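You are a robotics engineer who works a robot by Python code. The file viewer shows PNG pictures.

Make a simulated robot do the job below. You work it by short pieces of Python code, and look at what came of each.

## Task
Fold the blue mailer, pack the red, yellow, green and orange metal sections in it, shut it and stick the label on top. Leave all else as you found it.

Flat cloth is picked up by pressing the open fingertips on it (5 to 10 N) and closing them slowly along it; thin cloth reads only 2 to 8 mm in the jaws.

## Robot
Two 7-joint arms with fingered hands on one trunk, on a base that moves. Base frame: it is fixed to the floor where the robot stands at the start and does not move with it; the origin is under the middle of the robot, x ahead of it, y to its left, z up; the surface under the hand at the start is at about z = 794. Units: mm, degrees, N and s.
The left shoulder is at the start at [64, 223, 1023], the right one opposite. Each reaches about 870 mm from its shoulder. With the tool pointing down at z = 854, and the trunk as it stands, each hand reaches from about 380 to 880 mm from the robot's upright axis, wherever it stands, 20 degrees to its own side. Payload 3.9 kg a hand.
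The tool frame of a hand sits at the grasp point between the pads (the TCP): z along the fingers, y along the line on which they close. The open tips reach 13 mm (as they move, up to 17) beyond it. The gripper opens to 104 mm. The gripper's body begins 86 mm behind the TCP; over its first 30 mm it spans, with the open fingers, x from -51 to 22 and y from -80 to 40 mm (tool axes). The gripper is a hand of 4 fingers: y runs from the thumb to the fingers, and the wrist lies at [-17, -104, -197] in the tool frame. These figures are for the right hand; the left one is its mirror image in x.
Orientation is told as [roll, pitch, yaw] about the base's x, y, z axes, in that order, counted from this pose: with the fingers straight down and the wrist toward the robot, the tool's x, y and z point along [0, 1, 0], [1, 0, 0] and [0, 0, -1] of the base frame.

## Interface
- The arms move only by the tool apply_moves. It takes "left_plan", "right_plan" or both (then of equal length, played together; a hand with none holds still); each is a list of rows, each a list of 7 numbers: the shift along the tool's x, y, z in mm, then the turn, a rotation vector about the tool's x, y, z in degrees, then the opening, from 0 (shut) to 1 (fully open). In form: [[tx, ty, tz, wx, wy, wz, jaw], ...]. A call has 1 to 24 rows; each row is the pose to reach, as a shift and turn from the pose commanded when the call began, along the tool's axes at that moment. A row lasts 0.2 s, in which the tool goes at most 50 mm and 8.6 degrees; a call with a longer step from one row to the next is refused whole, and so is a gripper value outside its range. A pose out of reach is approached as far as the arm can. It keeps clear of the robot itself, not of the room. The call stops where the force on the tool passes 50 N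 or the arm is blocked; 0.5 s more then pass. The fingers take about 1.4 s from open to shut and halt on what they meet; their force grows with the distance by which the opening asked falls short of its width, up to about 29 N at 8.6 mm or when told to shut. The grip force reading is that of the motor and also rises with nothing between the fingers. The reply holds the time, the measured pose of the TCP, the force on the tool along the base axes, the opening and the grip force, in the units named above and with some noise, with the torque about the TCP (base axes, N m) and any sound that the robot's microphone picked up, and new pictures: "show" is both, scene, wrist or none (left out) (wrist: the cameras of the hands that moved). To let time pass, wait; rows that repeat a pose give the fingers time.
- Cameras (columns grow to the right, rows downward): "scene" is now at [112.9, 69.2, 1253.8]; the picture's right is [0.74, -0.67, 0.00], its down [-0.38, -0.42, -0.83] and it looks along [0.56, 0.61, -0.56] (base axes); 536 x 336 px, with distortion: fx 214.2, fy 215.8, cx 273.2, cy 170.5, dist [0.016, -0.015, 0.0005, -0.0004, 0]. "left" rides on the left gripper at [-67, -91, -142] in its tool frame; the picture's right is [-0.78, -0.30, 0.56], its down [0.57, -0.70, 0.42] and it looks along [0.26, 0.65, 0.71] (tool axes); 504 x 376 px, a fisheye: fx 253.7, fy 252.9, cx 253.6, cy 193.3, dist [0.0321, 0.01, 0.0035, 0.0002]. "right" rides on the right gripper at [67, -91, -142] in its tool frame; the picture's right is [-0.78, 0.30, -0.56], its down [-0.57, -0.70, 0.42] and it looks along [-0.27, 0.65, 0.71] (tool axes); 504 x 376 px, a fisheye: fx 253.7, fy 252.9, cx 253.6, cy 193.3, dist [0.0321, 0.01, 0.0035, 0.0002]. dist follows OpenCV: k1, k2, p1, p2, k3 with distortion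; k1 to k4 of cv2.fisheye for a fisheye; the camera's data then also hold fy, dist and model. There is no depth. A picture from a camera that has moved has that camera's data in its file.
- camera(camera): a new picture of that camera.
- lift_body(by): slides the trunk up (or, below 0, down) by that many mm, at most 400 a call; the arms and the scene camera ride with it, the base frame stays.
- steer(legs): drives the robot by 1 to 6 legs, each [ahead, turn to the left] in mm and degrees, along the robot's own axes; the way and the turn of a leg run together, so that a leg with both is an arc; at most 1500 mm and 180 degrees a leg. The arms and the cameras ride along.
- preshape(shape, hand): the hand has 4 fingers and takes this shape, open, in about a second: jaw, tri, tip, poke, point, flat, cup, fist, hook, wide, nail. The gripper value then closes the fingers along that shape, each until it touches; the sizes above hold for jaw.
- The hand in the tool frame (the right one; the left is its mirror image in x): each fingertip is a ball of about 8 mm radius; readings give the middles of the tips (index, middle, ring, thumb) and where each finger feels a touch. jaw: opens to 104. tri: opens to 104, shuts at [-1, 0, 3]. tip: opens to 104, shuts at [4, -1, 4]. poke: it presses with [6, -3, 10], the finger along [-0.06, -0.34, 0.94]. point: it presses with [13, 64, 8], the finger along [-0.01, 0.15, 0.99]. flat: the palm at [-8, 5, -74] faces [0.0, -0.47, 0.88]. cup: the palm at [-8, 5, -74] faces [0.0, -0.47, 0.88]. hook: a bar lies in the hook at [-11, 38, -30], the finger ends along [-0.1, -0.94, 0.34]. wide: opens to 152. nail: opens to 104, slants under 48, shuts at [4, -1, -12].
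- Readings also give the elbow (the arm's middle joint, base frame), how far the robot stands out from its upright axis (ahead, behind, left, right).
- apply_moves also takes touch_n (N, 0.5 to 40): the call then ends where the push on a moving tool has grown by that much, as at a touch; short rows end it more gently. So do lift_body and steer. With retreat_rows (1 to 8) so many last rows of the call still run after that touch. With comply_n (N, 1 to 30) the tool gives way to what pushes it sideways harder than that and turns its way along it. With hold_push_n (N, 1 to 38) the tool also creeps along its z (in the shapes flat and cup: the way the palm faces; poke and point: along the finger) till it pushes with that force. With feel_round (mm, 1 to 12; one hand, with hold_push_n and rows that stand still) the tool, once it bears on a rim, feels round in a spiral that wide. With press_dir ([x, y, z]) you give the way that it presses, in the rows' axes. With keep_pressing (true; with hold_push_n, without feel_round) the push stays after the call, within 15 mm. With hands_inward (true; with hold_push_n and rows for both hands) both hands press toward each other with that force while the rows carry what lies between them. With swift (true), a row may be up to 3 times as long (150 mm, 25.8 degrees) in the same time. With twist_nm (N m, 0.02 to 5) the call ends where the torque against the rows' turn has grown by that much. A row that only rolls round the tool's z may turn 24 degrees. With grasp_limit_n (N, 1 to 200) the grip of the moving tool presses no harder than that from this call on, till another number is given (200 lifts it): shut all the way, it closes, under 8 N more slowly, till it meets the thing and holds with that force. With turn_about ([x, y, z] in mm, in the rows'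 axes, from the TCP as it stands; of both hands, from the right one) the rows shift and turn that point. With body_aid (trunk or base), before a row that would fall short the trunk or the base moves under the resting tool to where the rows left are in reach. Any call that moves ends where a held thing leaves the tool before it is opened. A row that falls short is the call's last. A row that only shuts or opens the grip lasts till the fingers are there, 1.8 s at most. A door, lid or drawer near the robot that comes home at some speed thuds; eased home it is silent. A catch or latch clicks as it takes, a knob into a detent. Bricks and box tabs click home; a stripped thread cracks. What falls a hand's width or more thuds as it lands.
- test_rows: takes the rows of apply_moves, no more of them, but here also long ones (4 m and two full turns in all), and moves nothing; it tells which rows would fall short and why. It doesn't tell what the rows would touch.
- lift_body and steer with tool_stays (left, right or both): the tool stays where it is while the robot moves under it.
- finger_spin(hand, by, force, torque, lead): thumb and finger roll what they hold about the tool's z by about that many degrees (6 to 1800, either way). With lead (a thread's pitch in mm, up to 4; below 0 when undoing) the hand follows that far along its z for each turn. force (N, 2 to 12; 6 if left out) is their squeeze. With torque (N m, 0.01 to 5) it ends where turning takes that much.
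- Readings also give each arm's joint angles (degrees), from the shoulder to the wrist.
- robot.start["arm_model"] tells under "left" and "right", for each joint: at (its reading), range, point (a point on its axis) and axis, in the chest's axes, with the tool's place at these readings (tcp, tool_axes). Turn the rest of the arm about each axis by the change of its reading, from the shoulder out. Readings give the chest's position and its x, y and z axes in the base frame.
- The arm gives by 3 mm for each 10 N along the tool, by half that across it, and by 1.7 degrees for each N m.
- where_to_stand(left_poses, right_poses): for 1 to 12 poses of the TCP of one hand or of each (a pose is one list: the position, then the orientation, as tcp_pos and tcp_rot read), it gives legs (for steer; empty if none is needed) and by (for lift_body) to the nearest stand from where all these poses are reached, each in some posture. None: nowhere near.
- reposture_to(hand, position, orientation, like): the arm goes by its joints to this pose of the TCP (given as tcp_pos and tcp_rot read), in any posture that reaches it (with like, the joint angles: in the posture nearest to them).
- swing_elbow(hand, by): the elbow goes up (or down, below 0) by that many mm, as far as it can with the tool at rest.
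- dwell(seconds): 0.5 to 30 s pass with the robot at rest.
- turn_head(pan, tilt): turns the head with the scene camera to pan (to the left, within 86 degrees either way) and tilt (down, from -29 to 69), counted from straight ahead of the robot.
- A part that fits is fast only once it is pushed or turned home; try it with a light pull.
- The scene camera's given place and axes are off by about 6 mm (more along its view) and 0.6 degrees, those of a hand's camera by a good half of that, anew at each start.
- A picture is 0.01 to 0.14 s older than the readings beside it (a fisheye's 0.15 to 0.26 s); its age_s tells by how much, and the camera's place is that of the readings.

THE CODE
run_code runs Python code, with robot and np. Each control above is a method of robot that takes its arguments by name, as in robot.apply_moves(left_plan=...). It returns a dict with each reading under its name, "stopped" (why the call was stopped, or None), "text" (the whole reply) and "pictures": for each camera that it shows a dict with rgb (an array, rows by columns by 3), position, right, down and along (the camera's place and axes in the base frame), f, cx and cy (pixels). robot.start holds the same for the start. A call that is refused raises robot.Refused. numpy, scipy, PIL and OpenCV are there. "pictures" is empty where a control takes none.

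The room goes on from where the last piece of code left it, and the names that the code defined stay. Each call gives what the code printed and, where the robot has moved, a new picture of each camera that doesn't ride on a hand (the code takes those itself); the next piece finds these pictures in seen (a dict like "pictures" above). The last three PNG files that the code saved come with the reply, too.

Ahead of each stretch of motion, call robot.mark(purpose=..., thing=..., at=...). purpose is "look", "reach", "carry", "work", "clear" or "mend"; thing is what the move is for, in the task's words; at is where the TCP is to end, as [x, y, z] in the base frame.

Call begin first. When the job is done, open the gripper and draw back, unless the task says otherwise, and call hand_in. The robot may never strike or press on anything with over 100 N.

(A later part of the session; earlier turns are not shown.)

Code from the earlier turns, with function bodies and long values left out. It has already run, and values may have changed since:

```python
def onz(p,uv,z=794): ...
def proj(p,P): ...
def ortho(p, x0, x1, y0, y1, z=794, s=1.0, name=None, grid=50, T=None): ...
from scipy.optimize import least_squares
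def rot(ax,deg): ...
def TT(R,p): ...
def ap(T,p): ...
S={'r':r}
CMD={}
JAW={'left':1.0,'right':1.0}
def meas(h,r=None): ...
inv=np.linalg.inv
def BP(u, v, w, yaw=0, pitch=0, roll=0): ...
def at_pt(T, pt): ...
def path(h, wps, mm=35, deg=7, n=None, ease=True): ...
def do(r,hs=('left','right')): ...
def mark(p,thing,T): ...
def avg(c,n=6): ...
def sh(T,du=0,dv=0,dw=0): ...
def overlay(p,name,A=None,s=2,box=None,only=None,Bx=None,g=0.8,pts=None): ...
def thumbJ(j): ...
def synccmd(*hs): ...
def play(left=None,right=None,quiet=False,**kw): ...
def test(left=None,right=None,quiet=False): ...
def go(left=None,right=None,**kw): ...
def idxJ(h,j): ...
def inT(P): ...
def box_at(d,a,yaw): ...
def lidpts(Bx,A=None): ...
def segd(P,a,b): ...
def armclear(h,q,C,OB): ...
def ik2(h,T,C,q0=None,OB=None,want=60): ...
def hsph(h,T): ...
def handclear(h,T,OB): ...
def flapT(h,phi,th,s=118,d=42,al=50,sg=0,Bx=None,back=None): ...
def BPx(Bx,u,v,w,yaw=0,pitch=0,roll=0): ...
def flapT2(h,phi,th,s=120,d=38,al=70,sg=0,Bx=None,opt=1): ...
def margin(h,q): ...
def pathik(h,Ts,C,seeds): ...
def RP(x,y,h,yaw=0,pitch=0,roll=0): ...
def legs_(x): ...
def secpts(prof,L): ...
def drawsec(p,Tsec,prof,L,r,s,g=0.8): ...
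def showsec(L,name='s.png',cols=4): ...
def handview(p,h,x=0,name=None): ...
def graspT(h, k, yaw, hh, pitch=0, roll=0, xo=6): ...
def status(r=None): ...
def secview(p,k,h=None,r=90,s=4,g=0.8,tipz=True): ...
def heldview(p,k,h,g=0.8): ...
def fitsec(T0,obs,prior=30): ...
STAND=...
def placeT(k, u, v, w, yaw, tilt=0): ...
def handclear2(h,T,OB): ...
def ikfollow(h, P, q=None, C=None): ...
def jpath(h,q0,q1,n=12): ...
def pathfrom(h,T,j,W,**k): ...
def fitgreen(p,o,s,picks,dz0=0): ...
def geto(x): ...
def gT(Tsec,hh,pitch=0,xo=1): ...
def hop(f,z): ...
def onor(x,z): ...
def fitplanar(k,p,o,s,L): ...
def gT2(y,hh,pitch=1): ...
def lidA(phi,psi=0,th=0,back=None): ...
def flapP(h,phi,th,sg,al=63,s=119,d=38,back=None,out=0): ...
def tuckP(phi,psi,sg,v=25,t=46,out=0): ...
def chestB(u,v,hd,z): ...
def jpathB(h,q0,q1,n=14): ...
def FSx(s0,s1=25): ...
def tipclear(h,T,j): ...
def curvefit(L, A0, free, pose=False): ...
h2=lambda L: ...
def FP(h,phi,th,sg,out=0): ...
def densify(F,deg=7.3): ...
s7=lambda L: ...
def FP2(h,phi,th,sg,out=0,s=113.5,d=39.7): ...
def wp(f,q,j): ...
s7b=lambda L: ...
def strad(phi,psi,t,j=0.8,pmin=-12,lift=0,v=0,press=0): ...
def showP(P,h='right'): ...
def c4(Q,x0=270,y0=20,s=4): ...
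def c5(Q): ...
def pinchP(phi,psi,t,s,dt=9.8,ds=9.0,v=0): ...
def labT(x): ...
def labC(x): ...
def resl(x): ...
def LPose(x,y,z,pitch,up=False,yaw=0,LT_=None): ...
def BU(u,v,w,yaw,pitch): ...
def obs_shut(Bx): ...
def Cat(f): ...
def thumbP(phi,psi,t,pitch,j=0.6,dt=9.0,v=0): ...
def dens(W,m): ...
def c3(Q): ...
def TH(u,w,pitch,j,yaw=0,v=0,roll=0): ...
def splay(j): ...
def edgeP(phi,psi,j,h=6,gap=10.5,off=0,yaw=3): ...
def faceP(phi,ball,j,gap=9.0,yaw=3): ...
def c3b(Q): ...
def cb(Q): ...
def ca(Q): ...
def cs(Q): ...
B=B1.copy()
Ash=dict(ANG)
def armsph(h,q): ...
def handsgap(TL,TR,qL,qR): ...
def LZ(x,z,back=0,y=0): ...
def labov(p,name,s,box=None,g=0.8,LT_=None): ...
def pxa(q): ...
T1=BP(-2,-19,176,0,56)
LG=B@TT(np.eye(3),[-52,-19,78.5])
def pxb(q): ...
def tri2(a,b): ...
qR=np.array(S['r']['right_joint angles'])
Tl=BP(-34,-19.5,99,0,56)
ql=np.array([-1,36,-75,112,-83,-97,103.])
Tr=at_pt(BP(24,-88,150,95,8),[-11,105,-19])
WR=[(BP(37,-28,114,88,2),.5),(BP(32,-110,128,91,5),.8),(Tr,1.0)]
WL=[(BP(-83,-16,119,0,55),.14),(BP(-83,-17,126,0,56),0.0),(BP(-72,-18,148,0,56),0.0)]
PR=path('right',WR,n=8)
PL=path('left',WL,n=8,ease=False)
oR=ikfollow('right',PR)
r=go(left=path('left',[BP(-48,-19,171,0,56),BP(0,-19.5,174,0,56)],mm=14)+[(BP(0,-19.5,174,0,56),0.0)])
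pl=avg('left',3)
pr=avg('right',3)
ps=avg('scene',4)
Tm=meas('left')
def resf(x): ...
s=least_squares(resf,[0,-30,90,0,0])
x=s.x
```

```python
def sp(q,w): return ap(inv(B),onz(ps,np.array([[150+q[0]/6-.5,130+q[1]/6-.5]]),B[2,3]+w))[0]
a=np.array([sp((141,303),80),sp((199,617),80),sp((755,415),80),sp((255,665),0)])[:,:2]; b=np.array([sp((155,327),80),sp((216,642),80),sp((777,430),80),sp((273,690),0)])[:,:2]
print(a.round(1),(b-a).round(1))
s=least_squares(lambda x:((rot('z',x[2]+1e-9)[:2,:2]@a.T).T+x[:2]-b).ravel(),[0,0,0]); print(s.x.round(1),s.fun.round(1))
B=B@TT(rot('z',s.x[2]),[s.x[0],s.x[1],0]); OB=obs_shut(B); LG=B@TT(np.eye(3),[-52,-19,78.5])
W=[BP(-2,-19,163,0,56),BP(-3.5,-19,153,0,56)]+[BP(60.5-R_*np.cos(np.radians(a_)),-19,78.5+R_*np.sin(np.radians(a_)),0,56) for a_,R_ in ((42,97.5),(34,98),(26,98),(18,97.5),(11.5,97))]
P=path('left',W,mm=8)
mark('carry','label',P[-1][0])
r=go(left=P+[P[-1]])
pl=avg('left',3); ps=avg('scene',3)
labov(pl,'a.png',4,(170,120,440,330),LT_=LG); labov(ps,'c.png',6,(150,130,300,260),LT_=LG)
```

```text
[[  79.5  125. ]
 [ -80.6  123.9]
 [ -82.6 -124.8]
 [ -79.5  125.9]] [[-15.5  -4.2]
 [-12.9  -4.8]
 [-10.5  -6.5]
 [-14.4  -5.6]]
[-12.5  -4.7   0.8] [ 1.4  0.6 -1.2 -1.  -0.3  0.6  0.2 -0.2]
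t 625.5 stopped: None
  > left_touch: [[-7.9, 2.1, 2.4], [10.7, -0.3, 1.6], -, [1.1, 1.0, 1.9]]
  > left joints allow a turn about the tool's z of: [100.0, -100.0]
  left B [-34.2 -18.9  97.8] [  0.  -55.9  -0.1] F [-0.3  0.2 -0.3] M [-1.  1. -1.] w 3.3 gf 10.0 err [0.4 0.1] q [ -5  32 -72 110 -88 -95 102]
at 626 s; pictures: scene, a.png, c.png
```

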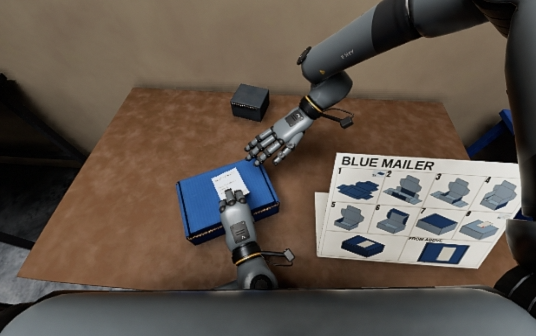

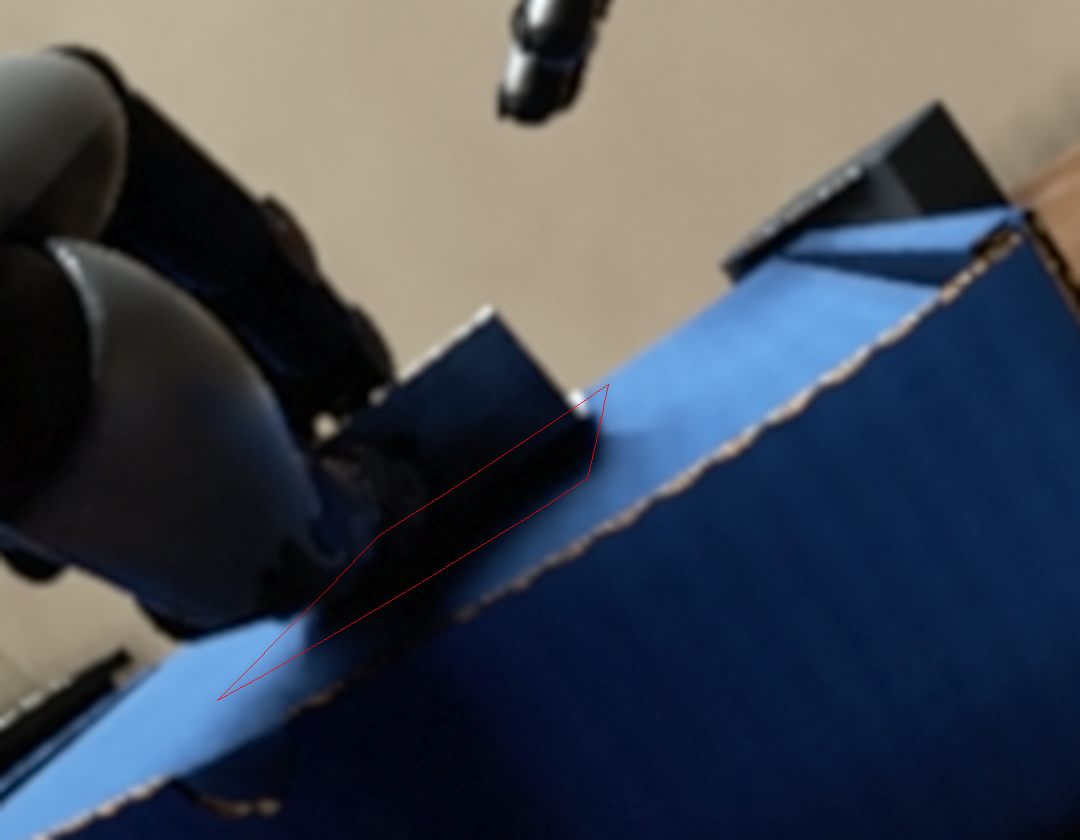

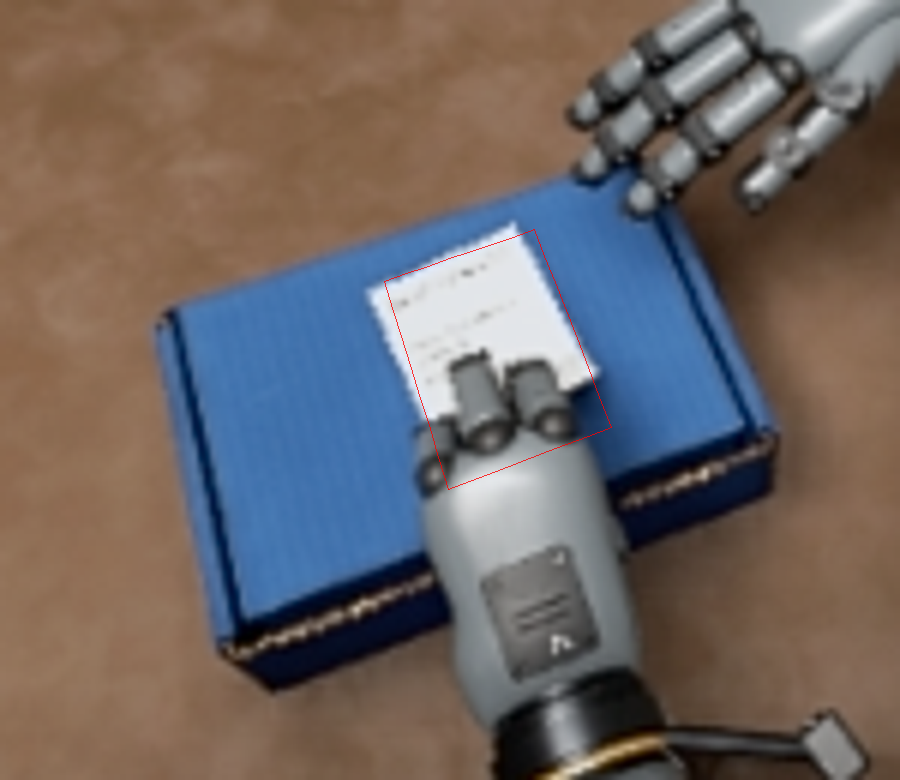

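```python
ps=avg('scene',8); pr=avg('right',3)
ortho(ps,-110,110,-150,150,z=78.5,s=4,name='a.png',grid=20,T=B)
labov(pr,'b.png',3,(100,40,440,376),LT_=LG)
```

```text
at 626 s; pictures: a.png, b.png
```

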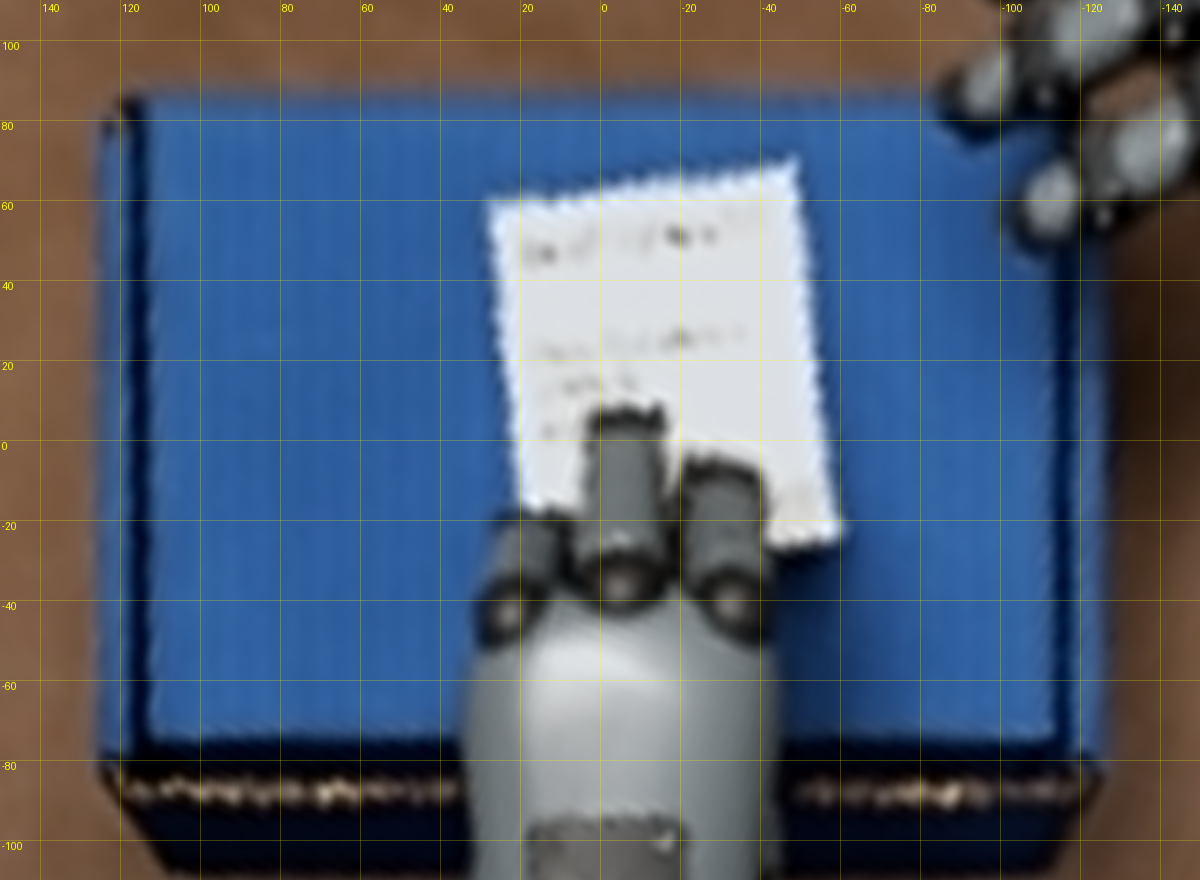

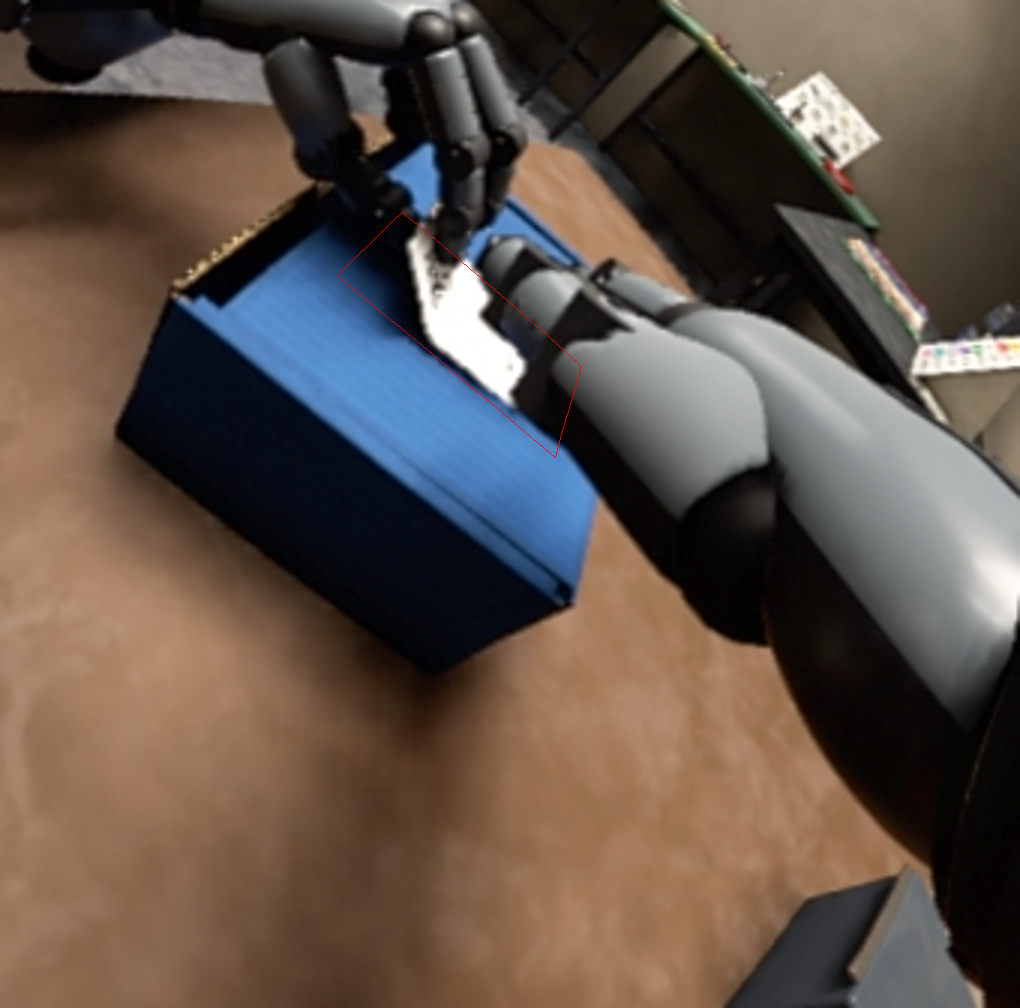

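```python
TIPM=[-11.5,101.3,-15.7]
def flatP(u,v,w,yaw=95,pitch=12): return at_pt(BP(u,v,w,yaw,pitch),TIPM)
Tl=BP(-36,-20.5,97.5,-6,56); Th=flatP(32,-30,112)
PR=path('right',[Th],n=6); PL=path('left',[Tl],n=6)
oR=ikfollow('right',PR); ql=np.array(S['r']['left_joint angles']); print([(round(c),handclear2('right',T,np.array(STAND))[0],handsgap(Tl,T,ql,q)) for (T,j),(q,e,c) in zip(PR,oR)])
print(ap(inv(B)@Th,np.array(S['r']['right_fingertips'])).round(1))
mark('carry','label',Tl)
r=go(left=PL,right=PR)
pl=avg('left',3); ps=avg('scene',6)
ortho(ps,-110,110,-150,150,z=78.5,s=4,name='a.png',grid=20,T=B)
labov(pl,'b.png',4,(170,120,440,330),LT_=LG)
```

```text
[(100, 55, 95), (95, 53, 86), (87, 53, 77), (80, 56, 69), (74, 58, 62), (70, 60, 59)]
[[  5.4 -40.5 119.3]
 [ 31.2 -27.2 115.7]
 [ 60.3 -33.7 118.7]
 [-14.7 -85.5 133.7]]
t 627.2 stopped: None
  > left_touch: [[-7.9, 2.3, 3.8], [10.7, 0.1, 1.6], -, [-1.2, -0.2, 1.4]]
  > left joints allow a turn about the tool's z of: [100.0, -100.0]
  > right joints allow a turn about the tool's z of: [360.0, -60.0]
  left B [-36.4 -20.1  98.1] [ -0.1 -55.8  -6.1] F [ 0.1 -0.4 -0.2] M [ 1. -1. -1.] w 2.8 gf 9.1 err [0.8 0.3] q [ -4  37 -75 113 -87 -92 104]
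  right B [  28.6 -126.2   75.4] [ -0.1 -11.7  95.1] F [ 0.4  0.8 -0.1] M [-2.  1. -1.] w 96.3 gf 0.0 err [0.4 0.3] q [ 108   27 -132   82 -158  -48 -122]
at 627 s; pictures: scene, a.png, b.png
```

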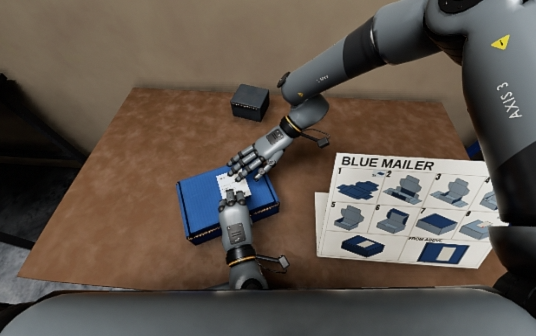

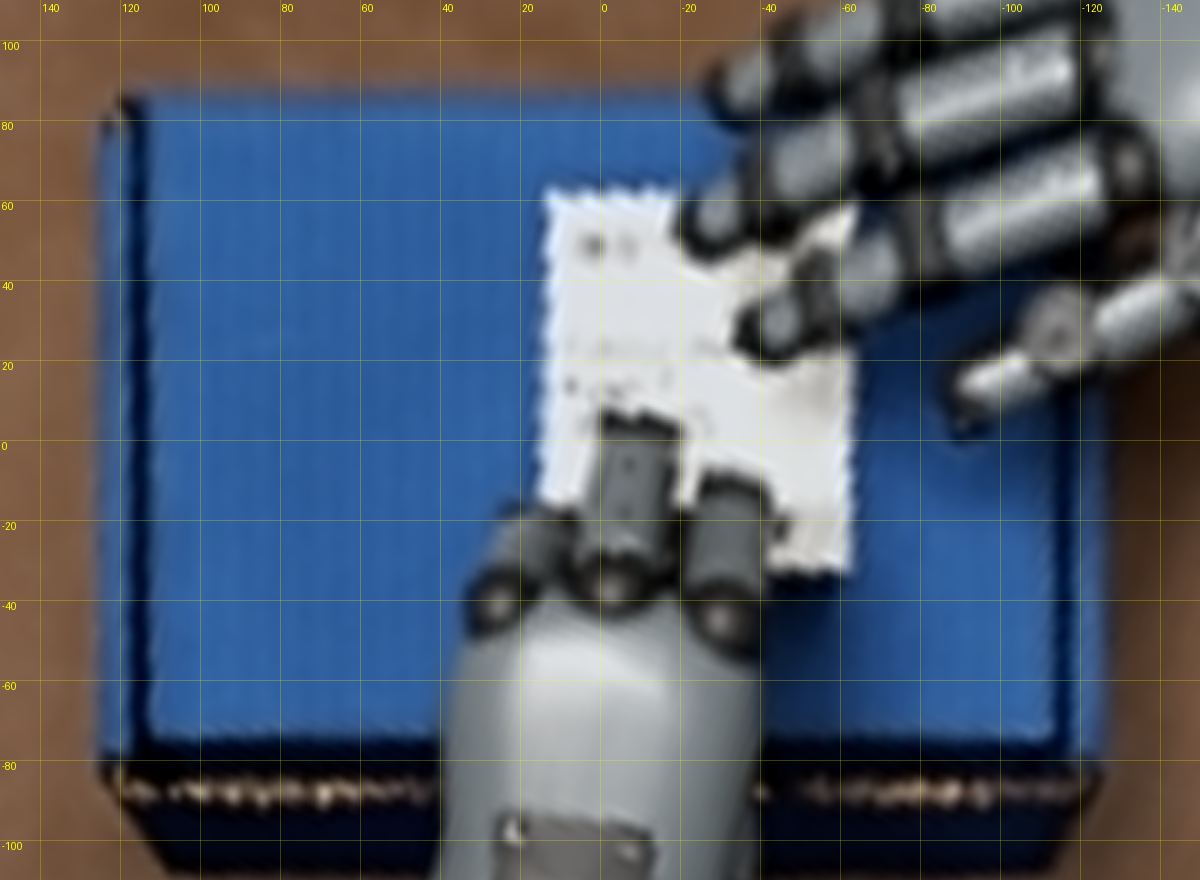

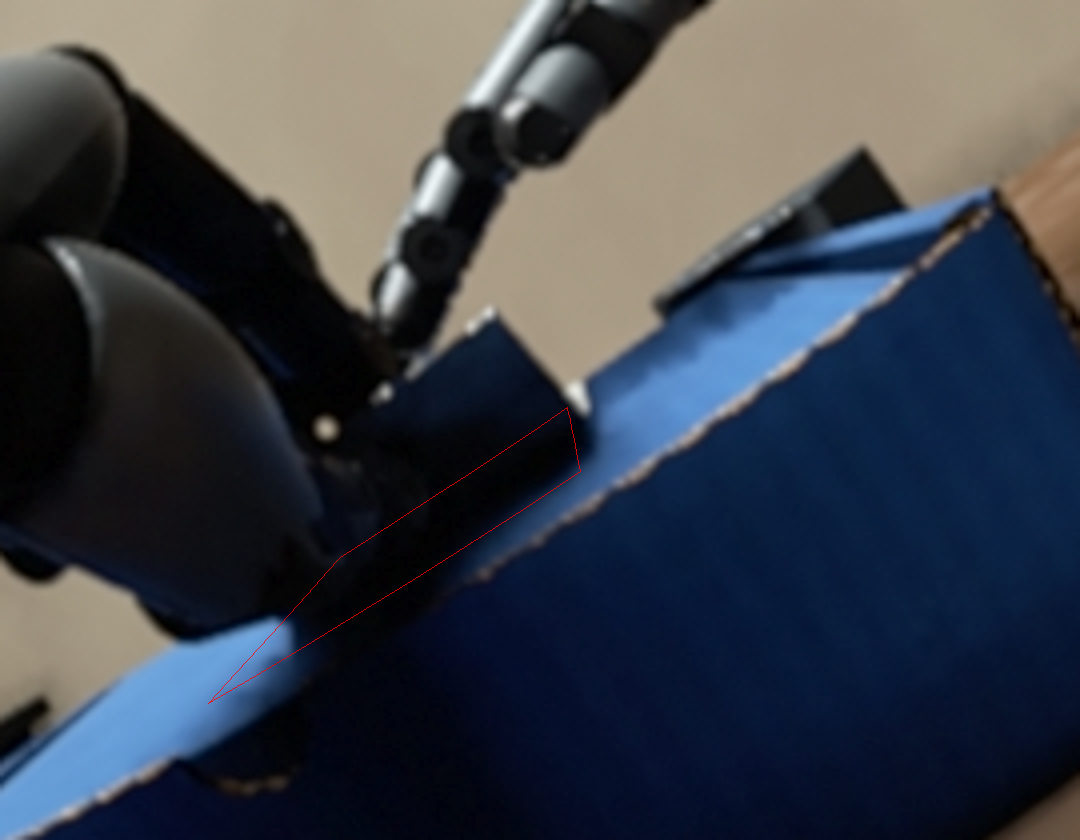

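```python
def flatP(u,v,w,yaw=95,pitch=13,roll=-8): return at_pt(BP(u,v,w,yaw,pitch,roll),TIPM)
Tl=BP(-36,-17.5,96.5,-5.3,56); T0=flatP(40,-15,93); T2=flatP(40,-15,80)
print(ap(inv(B)@T2,np.array(S['r']['right_fingertips'])).round(1), handclear2('right',T2,np.array(STAND)))
mark('reach','label',T0)
go(left=path('left',[Tl],n=3),right=path('right',[T0],n=3))
mark('work','label',T2)
r=go(right=path('right',[T2],mm=3,ease=False),touch_n=9)
r=play(right=[(CMD['right'],1.0)]*7,hold_push_n=14,keep_pressing=True)
print([None if t is None else ap(inv(B)@meas('right'),t).round(1) for t in r.get('right_touch',[])])
pl=avg('left',3); ps=avg('scene',4); pr=avg('right',3)
ortho(ps,-110,110,-150,150,z=78.5,s=4,name='a.png',grid=20,T=B)
labov(pl,'b.png',4,(170,120,440,330),LT_=LG); labov(pr,'c.png',4,(120,60,360,260),LT_=LG)
```

```text
[[ 12.4 -24.9  83.3]
 [ 38.8 -12.2  83.6]
 [ 67.1 -19.8  90.3]
 [-10.8 -69.6  93.6]] (57, np.int64(3), 'stand')
t 628.1 stopped: None
  > left_touch: [[-7.6, 1.8, 3.2], [11.3, -0.2, 2.2], -, [-0.6, 1.4, 2.3]]
  > left joints allow a turn about the tool's z of: [100.0, -100.0]
  > right joints allow a turn about the tool's z of: [360.0, -70.0]
  left B [-35.7 -17.7  96. ] [  0.  -55.8  -5.6] F [-0.2  0.2 -0.2] M [-2. -1. -2.] w 2.8 gf 9.6 err [0.6 0.3] q [ -4  38 -74 113 -87 -92 105]
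  right B [  38.4 -111.9   52.9] [ -7.9 -12.9  95.1] F [-0.8 -0.3 -0.8] M [ 1. -2. -1.] w 96.3 gf 0.1 err [1.9 0.2] q [ 104   27 -131   83 -154  -41 -132]
t 629.6 stopped: None
  > left_touch: [[-8.6, 2.8, 2.6], [11.4, 1.9, 2.1], -, [-1.2, 1.2, 2.6]]
  > right_touch: [[15.9, 95.3, -19.9], [-9.9, 105.0, -14.5], -, -]
  > right joints allow a turn about the tool's z of: [360.0, -70.0]
  right B [  39.8 -109.    41.3] [ -7.8 -13.5  95.1] F [-0.3  0.4  2.1] M [31.  6.  0.] w 0.2 gf 0.0 err [1.6 0.6] q [ 102   26 -130   81 -154  -42 -133]
t 631.5 stopped: None
  > left_mean force: [1.11, 0.09, -1.21]
  > left_touch: [[-7.9, 2.1, 2.1], [10.9, 1.3, 2.5], -, [-0.7, 0.9, 1.5]]
  > right_mean force: [-0.46, -0.33, 9.09]
  > right_still pressing with: 14
  > right_touch: [[17.5, 96.5, -21.7], [-10.1, 106.4, -15.9], -, -]
  > right joints allow a turn about the tool's z of: [360.0, -70.0]
  right B [  39.2 -111.5   35.9] [ -7.8 -15.2  95.3] F [-2.6  1.3 12.8] M [107.  14.   5.] w 0.2 gf 0.1 err [7.4 2.2] q [ 100   26 -130   78 -155  -43 -133]
[array([ 10.8, -25.6,  79.6]), array([ 37.8, -13. ,  80.3]), None, None]
at 632 s; pictures: scene, a.png, b.png, c.png
```

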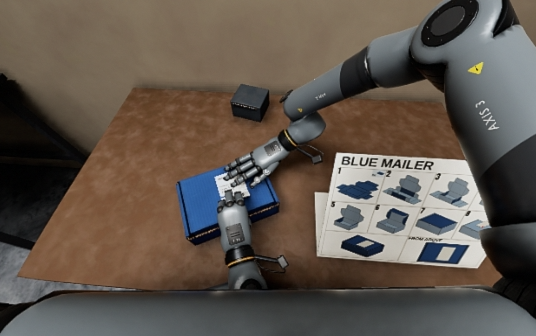

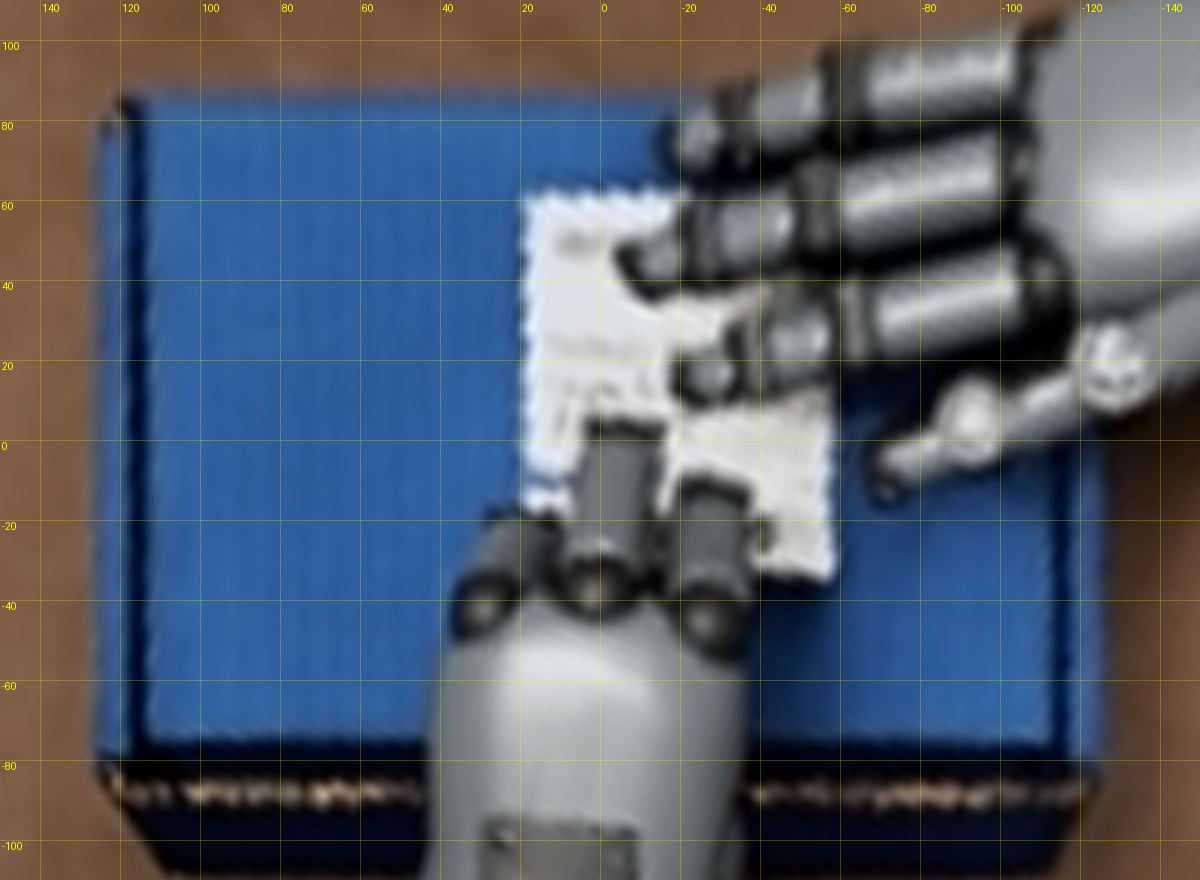

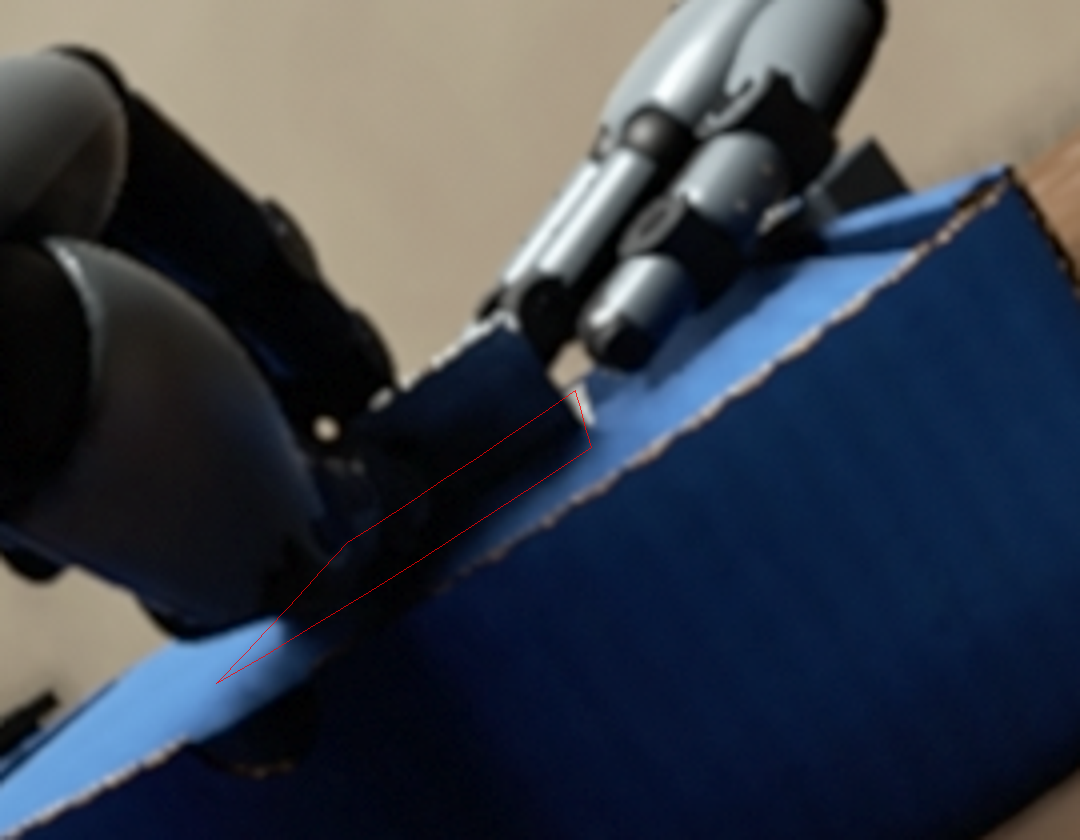

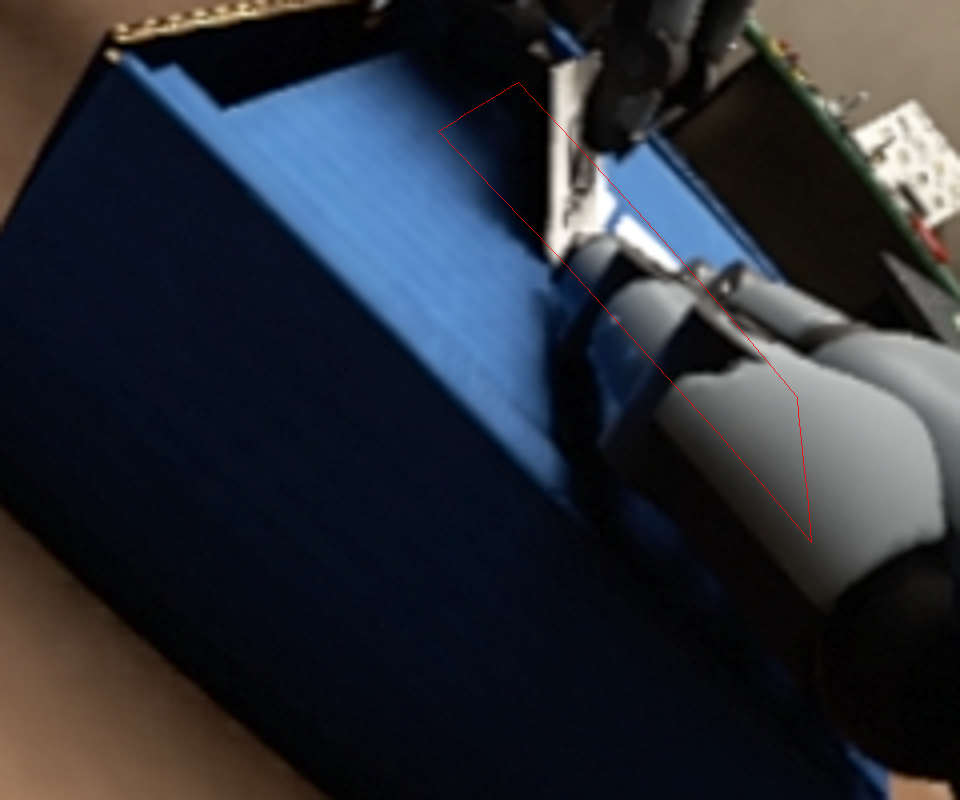

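```python
P=path('left',[(BP(-35,-17.5,103,-5.3,56),.14),(BP(-42,-17,110,-5,56),.26),(BP(-56,-16,113,-4,55),.32),(BP(-74,-15,114,-3,54),.35)],mm=6,ease=False)
mark('clear','label',P[-1][0])
r=go(left=P,touch_n=12,grasp_limit_n=15)
pl=avg('left',3); ps=avg('scene',4); pr=avg('right',3)
ortho(ps,-110,110,-150,150,z=78.5,s=4,name='a.png',grid=20,T=B)
labov(pl,'b.png',4,(170,120,440,330),LT_=LG); labov(pr,'c.png',4,(120,30,360,230),LT_=LG)
```

```text
t 634.7 stopped: None
  > right_still pressing with: 14
  > right_touch: [[17.0, 94.2, -19.1], [-11.4, 103.4, -13.4], -, -]
  > left joints allow a turn about the tool's z of: [70.0, -100.0]
  left B [-73.3 -15.3 113.3] [  0.3 -54.2  -3.2] F [-0.  -1.  -0.7] M [-2.  2.  1.] w 36.9 gf 0.0 err [1.  0.3] q [ -8  34 -77 116 -90 -96 100]
at 635 s; pictures: scene, a.png, b.png, c.png
```

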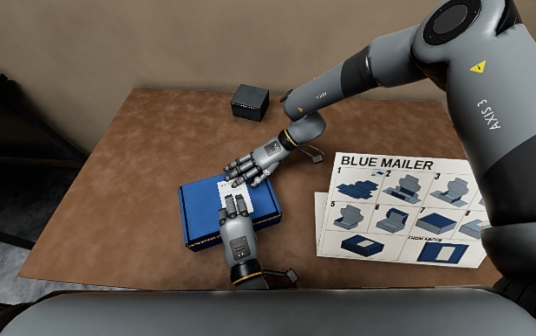

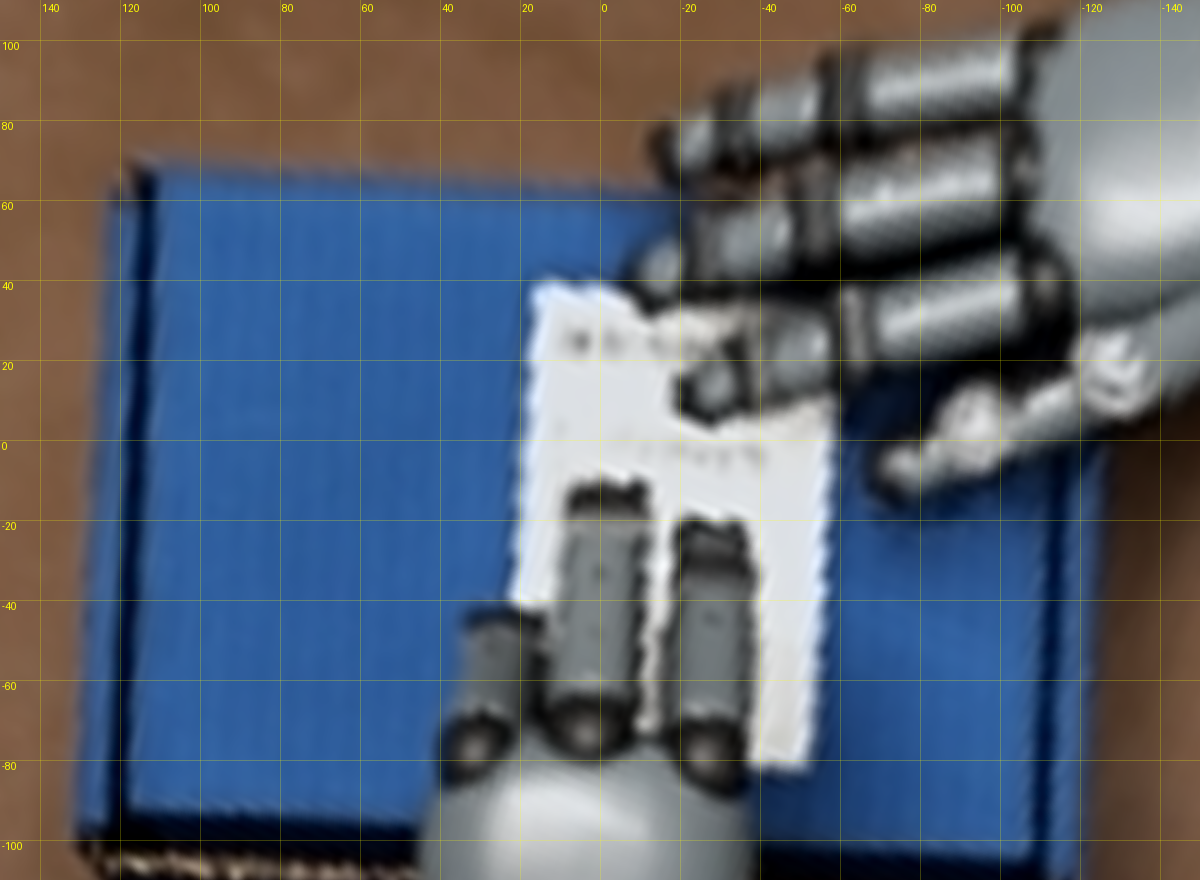

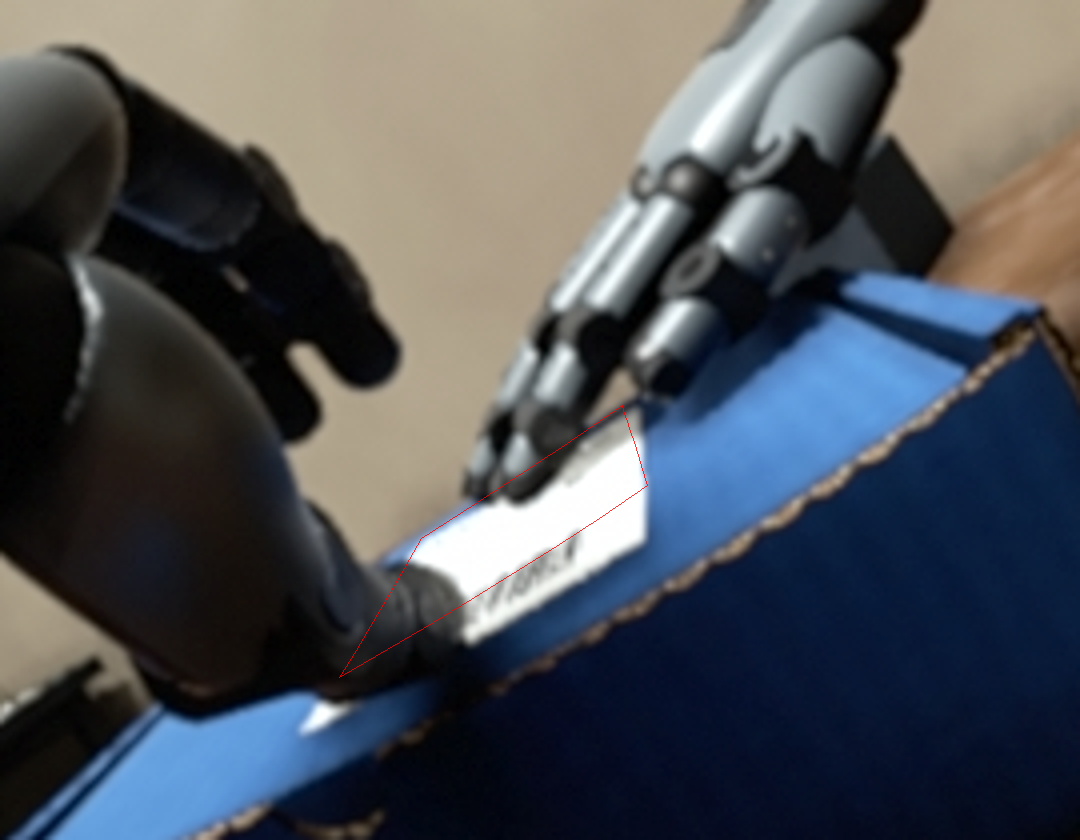

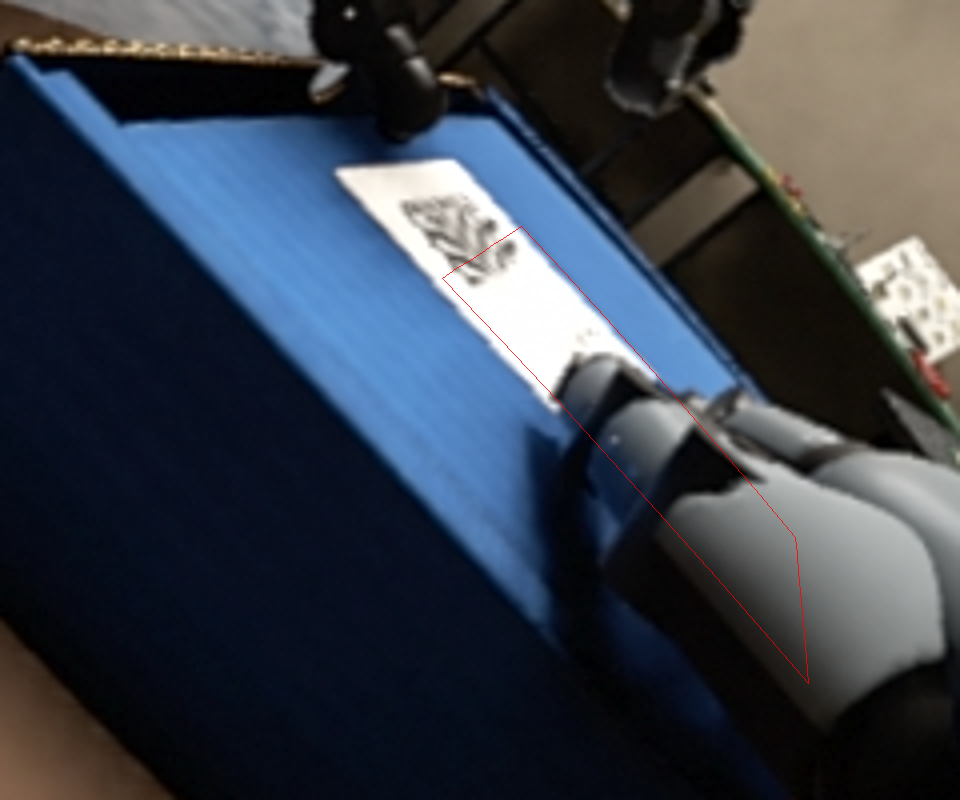

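```python
B=B@TT(rot('z',-3),[-24,0.5,0]); OB=obs_shut(B); LG=B@TT(np.eye(3),[-54,-19,78.5]); print(inT(B[:3,3]).round())
jj=.85
def padP(u,v,w): return at_pt(BP(u,v,w,0,36),[0,8+51*jj,3.8])
W=[(BP(-72,-6,112,0,48),.55),(padP(-36,0,112),jj),(padP(-36,0,94),jj)]
P=path('left',W,mm=18,deg=5)
for T,j in P: print(ap(inv(B)@T,[thumbJ(j),idxJ('left',j)]).round().tolist(),handclear2('left',T,OB)[0],tipclear('left',T,j))
print(test(left=P+[(padP(-36,0,82),jj),(padP(-36,-38,82),jj)]))
```

```text
[212. 536.   0.]
[[-74.0, -14.0, 87.0], [-36.0, -23.0, 134.0]] 28 0
[[-95.0, -6.0, 82.0], [-45.0, -16.0, 136.0]] 43 -1
[[-105.0, -4.0, 69.0], [-42.0, -14.0, 127.0]] 44 8
[[-116.0, -1.0, 58.0], [-38.0, -12.0, 117.0]] 45 21
[[-121.0, 0.0, 44.0], [-36.0, -11.0, 103.0]] 33 15
[[-121.0, 0.0, 35.0], [-36.0, -11.0, 94.0]] 24 7
test 8 ['every row is in reach']
True
at 635 s; pictures: scene
```

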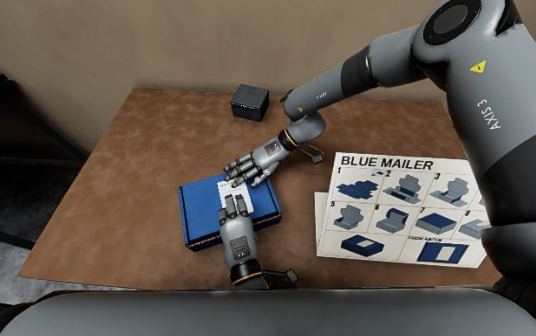

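```python
W=[(BP(-66,-13,120,0,52),.38),(BP(-86,-6,114,0,45),.6),(padP(-37,0,114),jj),(padP(-36,0,93),jj)]
P=path('left',W,mm=18,deg=5)
print([tipclear('left',T,j) for T,j in P])
assert min(tipclear('left',T,j) for T,j in P[:-1])>5
mark('reach','label',P[-1][0])
go(left=P,quiet=True)
mark('work','label',padP(-36,-38,84))
r=go(left=path('left',[padP(-36,0,76)],mm=3,ease=False),touch_n=7)
print([None if t is None else ap(inv(B)@meas('left'),t).round(1) for t in r.get('left_touch',[])])
T0=CMD['left']
r=play(left=[(T0,jj)]*3+[(sh(T0,0,-38*f,0),jj) for f in np.linspace(0,1,7)[1:]]+[(sh(T0,0,-38,0),jj)]*2,hold_push_n=9)
print([None if t is None else ap(inv(B)@meas('left'),t).round(1) for t in r.get('left_touch',[])])
pl=avg('left',3); ps=avg('scene',4); pr=avg('right',3)
ortho(ps,-110,110,-150,150,z=78.5,s=4,name='a.png',grid=20,T=B)
labov(pr,'c.png',4,(120,30,360,230),LT_=LG)
```

```text
[5, 5, 11, 19, 25, 14, 6]
Traceback (most recent call last):
  File "code307", line 4, in <module>
    assert min(tipclear('left',T,j) for T,j in P[:-1])>5
           ^^^^^^^^^^^^^^^^^^^^^^^^^^^^^^^^^^^^^^^^^^^^^
AssertionError
at 635 s; pictures: none, as the robot has not moved
```

```python
mark('reach','label',P[-1][0])
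go(left=P,quiet=True)
mark('work','label',padP(-36,-38,84))
r=go(left=path('left',[padP(-36,0,76)],mm=3,ease=False),touch_n=7)
print([None if t is None else ap(inv(B)@meas('left'),t).round(1) for t in r.get('left_touch',[])])
T0=CMD['left']
r=play(left=[(T0,jj)]*3+[(sh(T0,0,-38*f,0),jj) for f in np.linspace(0,1,7)[1:]]+[(sh(T0,0,-38,0),jj)]*2,hold_push_n=9)
print([None if t is None else ap(inv(B)@meas('left'),t).round(1) for t in r.get('left_touch',[])])
pl=avg('left',3); ps=avg('scene',4); pr=avg('right',3)
ortho(ps,-110,110,-150,150,z=78.5,s=4,name='a.png',grid=20,T=B)
labov(pr,'c.png',4,(120,30,360,230),LT_=LG)
```

```text
t 638.5 stopped: stopped in row 6 (left hand): the force on the tool changed by as much as was asked; the commanded pose now lies on the row's line, as far along as the tool got
  > right_still pressing with: 14
  > right_touch: [[16.3, 95.3, -19.7], [-9.5, 105.1, -14.6], -, -]
  > left joints allow a turn about the tool's z of: [70.0, -90.0]
  > stopped in row 6 (left hand): the force on the tool changed by as much as was asked; the commanded pose now lies on the row's line, as far along as the tool got
  left B [-80.3   0.2  57.3] [ -0.2 -36.6   0. ] F [-0.6 -0.2  0.9] M [ 2. -3. -2.] w 87.1 gf 0.0 err [0.9 0.6] q [-14  37 -78 120 -79 -93 101]
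[]
t 641.1 stopped: None
  > left_mean force: [-3.72, 3.05, 10.79]
  > left_touch: [[-12.2, 48.8, 8.7], [12.4, 52.8, 10.8], -, -]
  > right_mean force: [-1.73, -3.14, 13.84]
  > right_still pressing with: 14
  > right_touch: [[17.1, 94.8, -19.5], [-10.8, 104.1, -13.9], -, -]
  > left joints allow a turn about the tool's z of: [100.0, -70.0]
  left B [-74.8 -36.6  55.3] [ -0.4 -37.5   0.5] F [-0.3  4.7 11.9] M [-10. -53.  18.] w 88.9 gf 0.1 err [5.9 1.6] q [-12  29 -77 114 -79 -93  99]
[array([-30.7, -48.5,  78.1]), array([-26.4, -23.9,  78.8]), None, None]
at 641 s; pictures: scene, a.png, c.png
```

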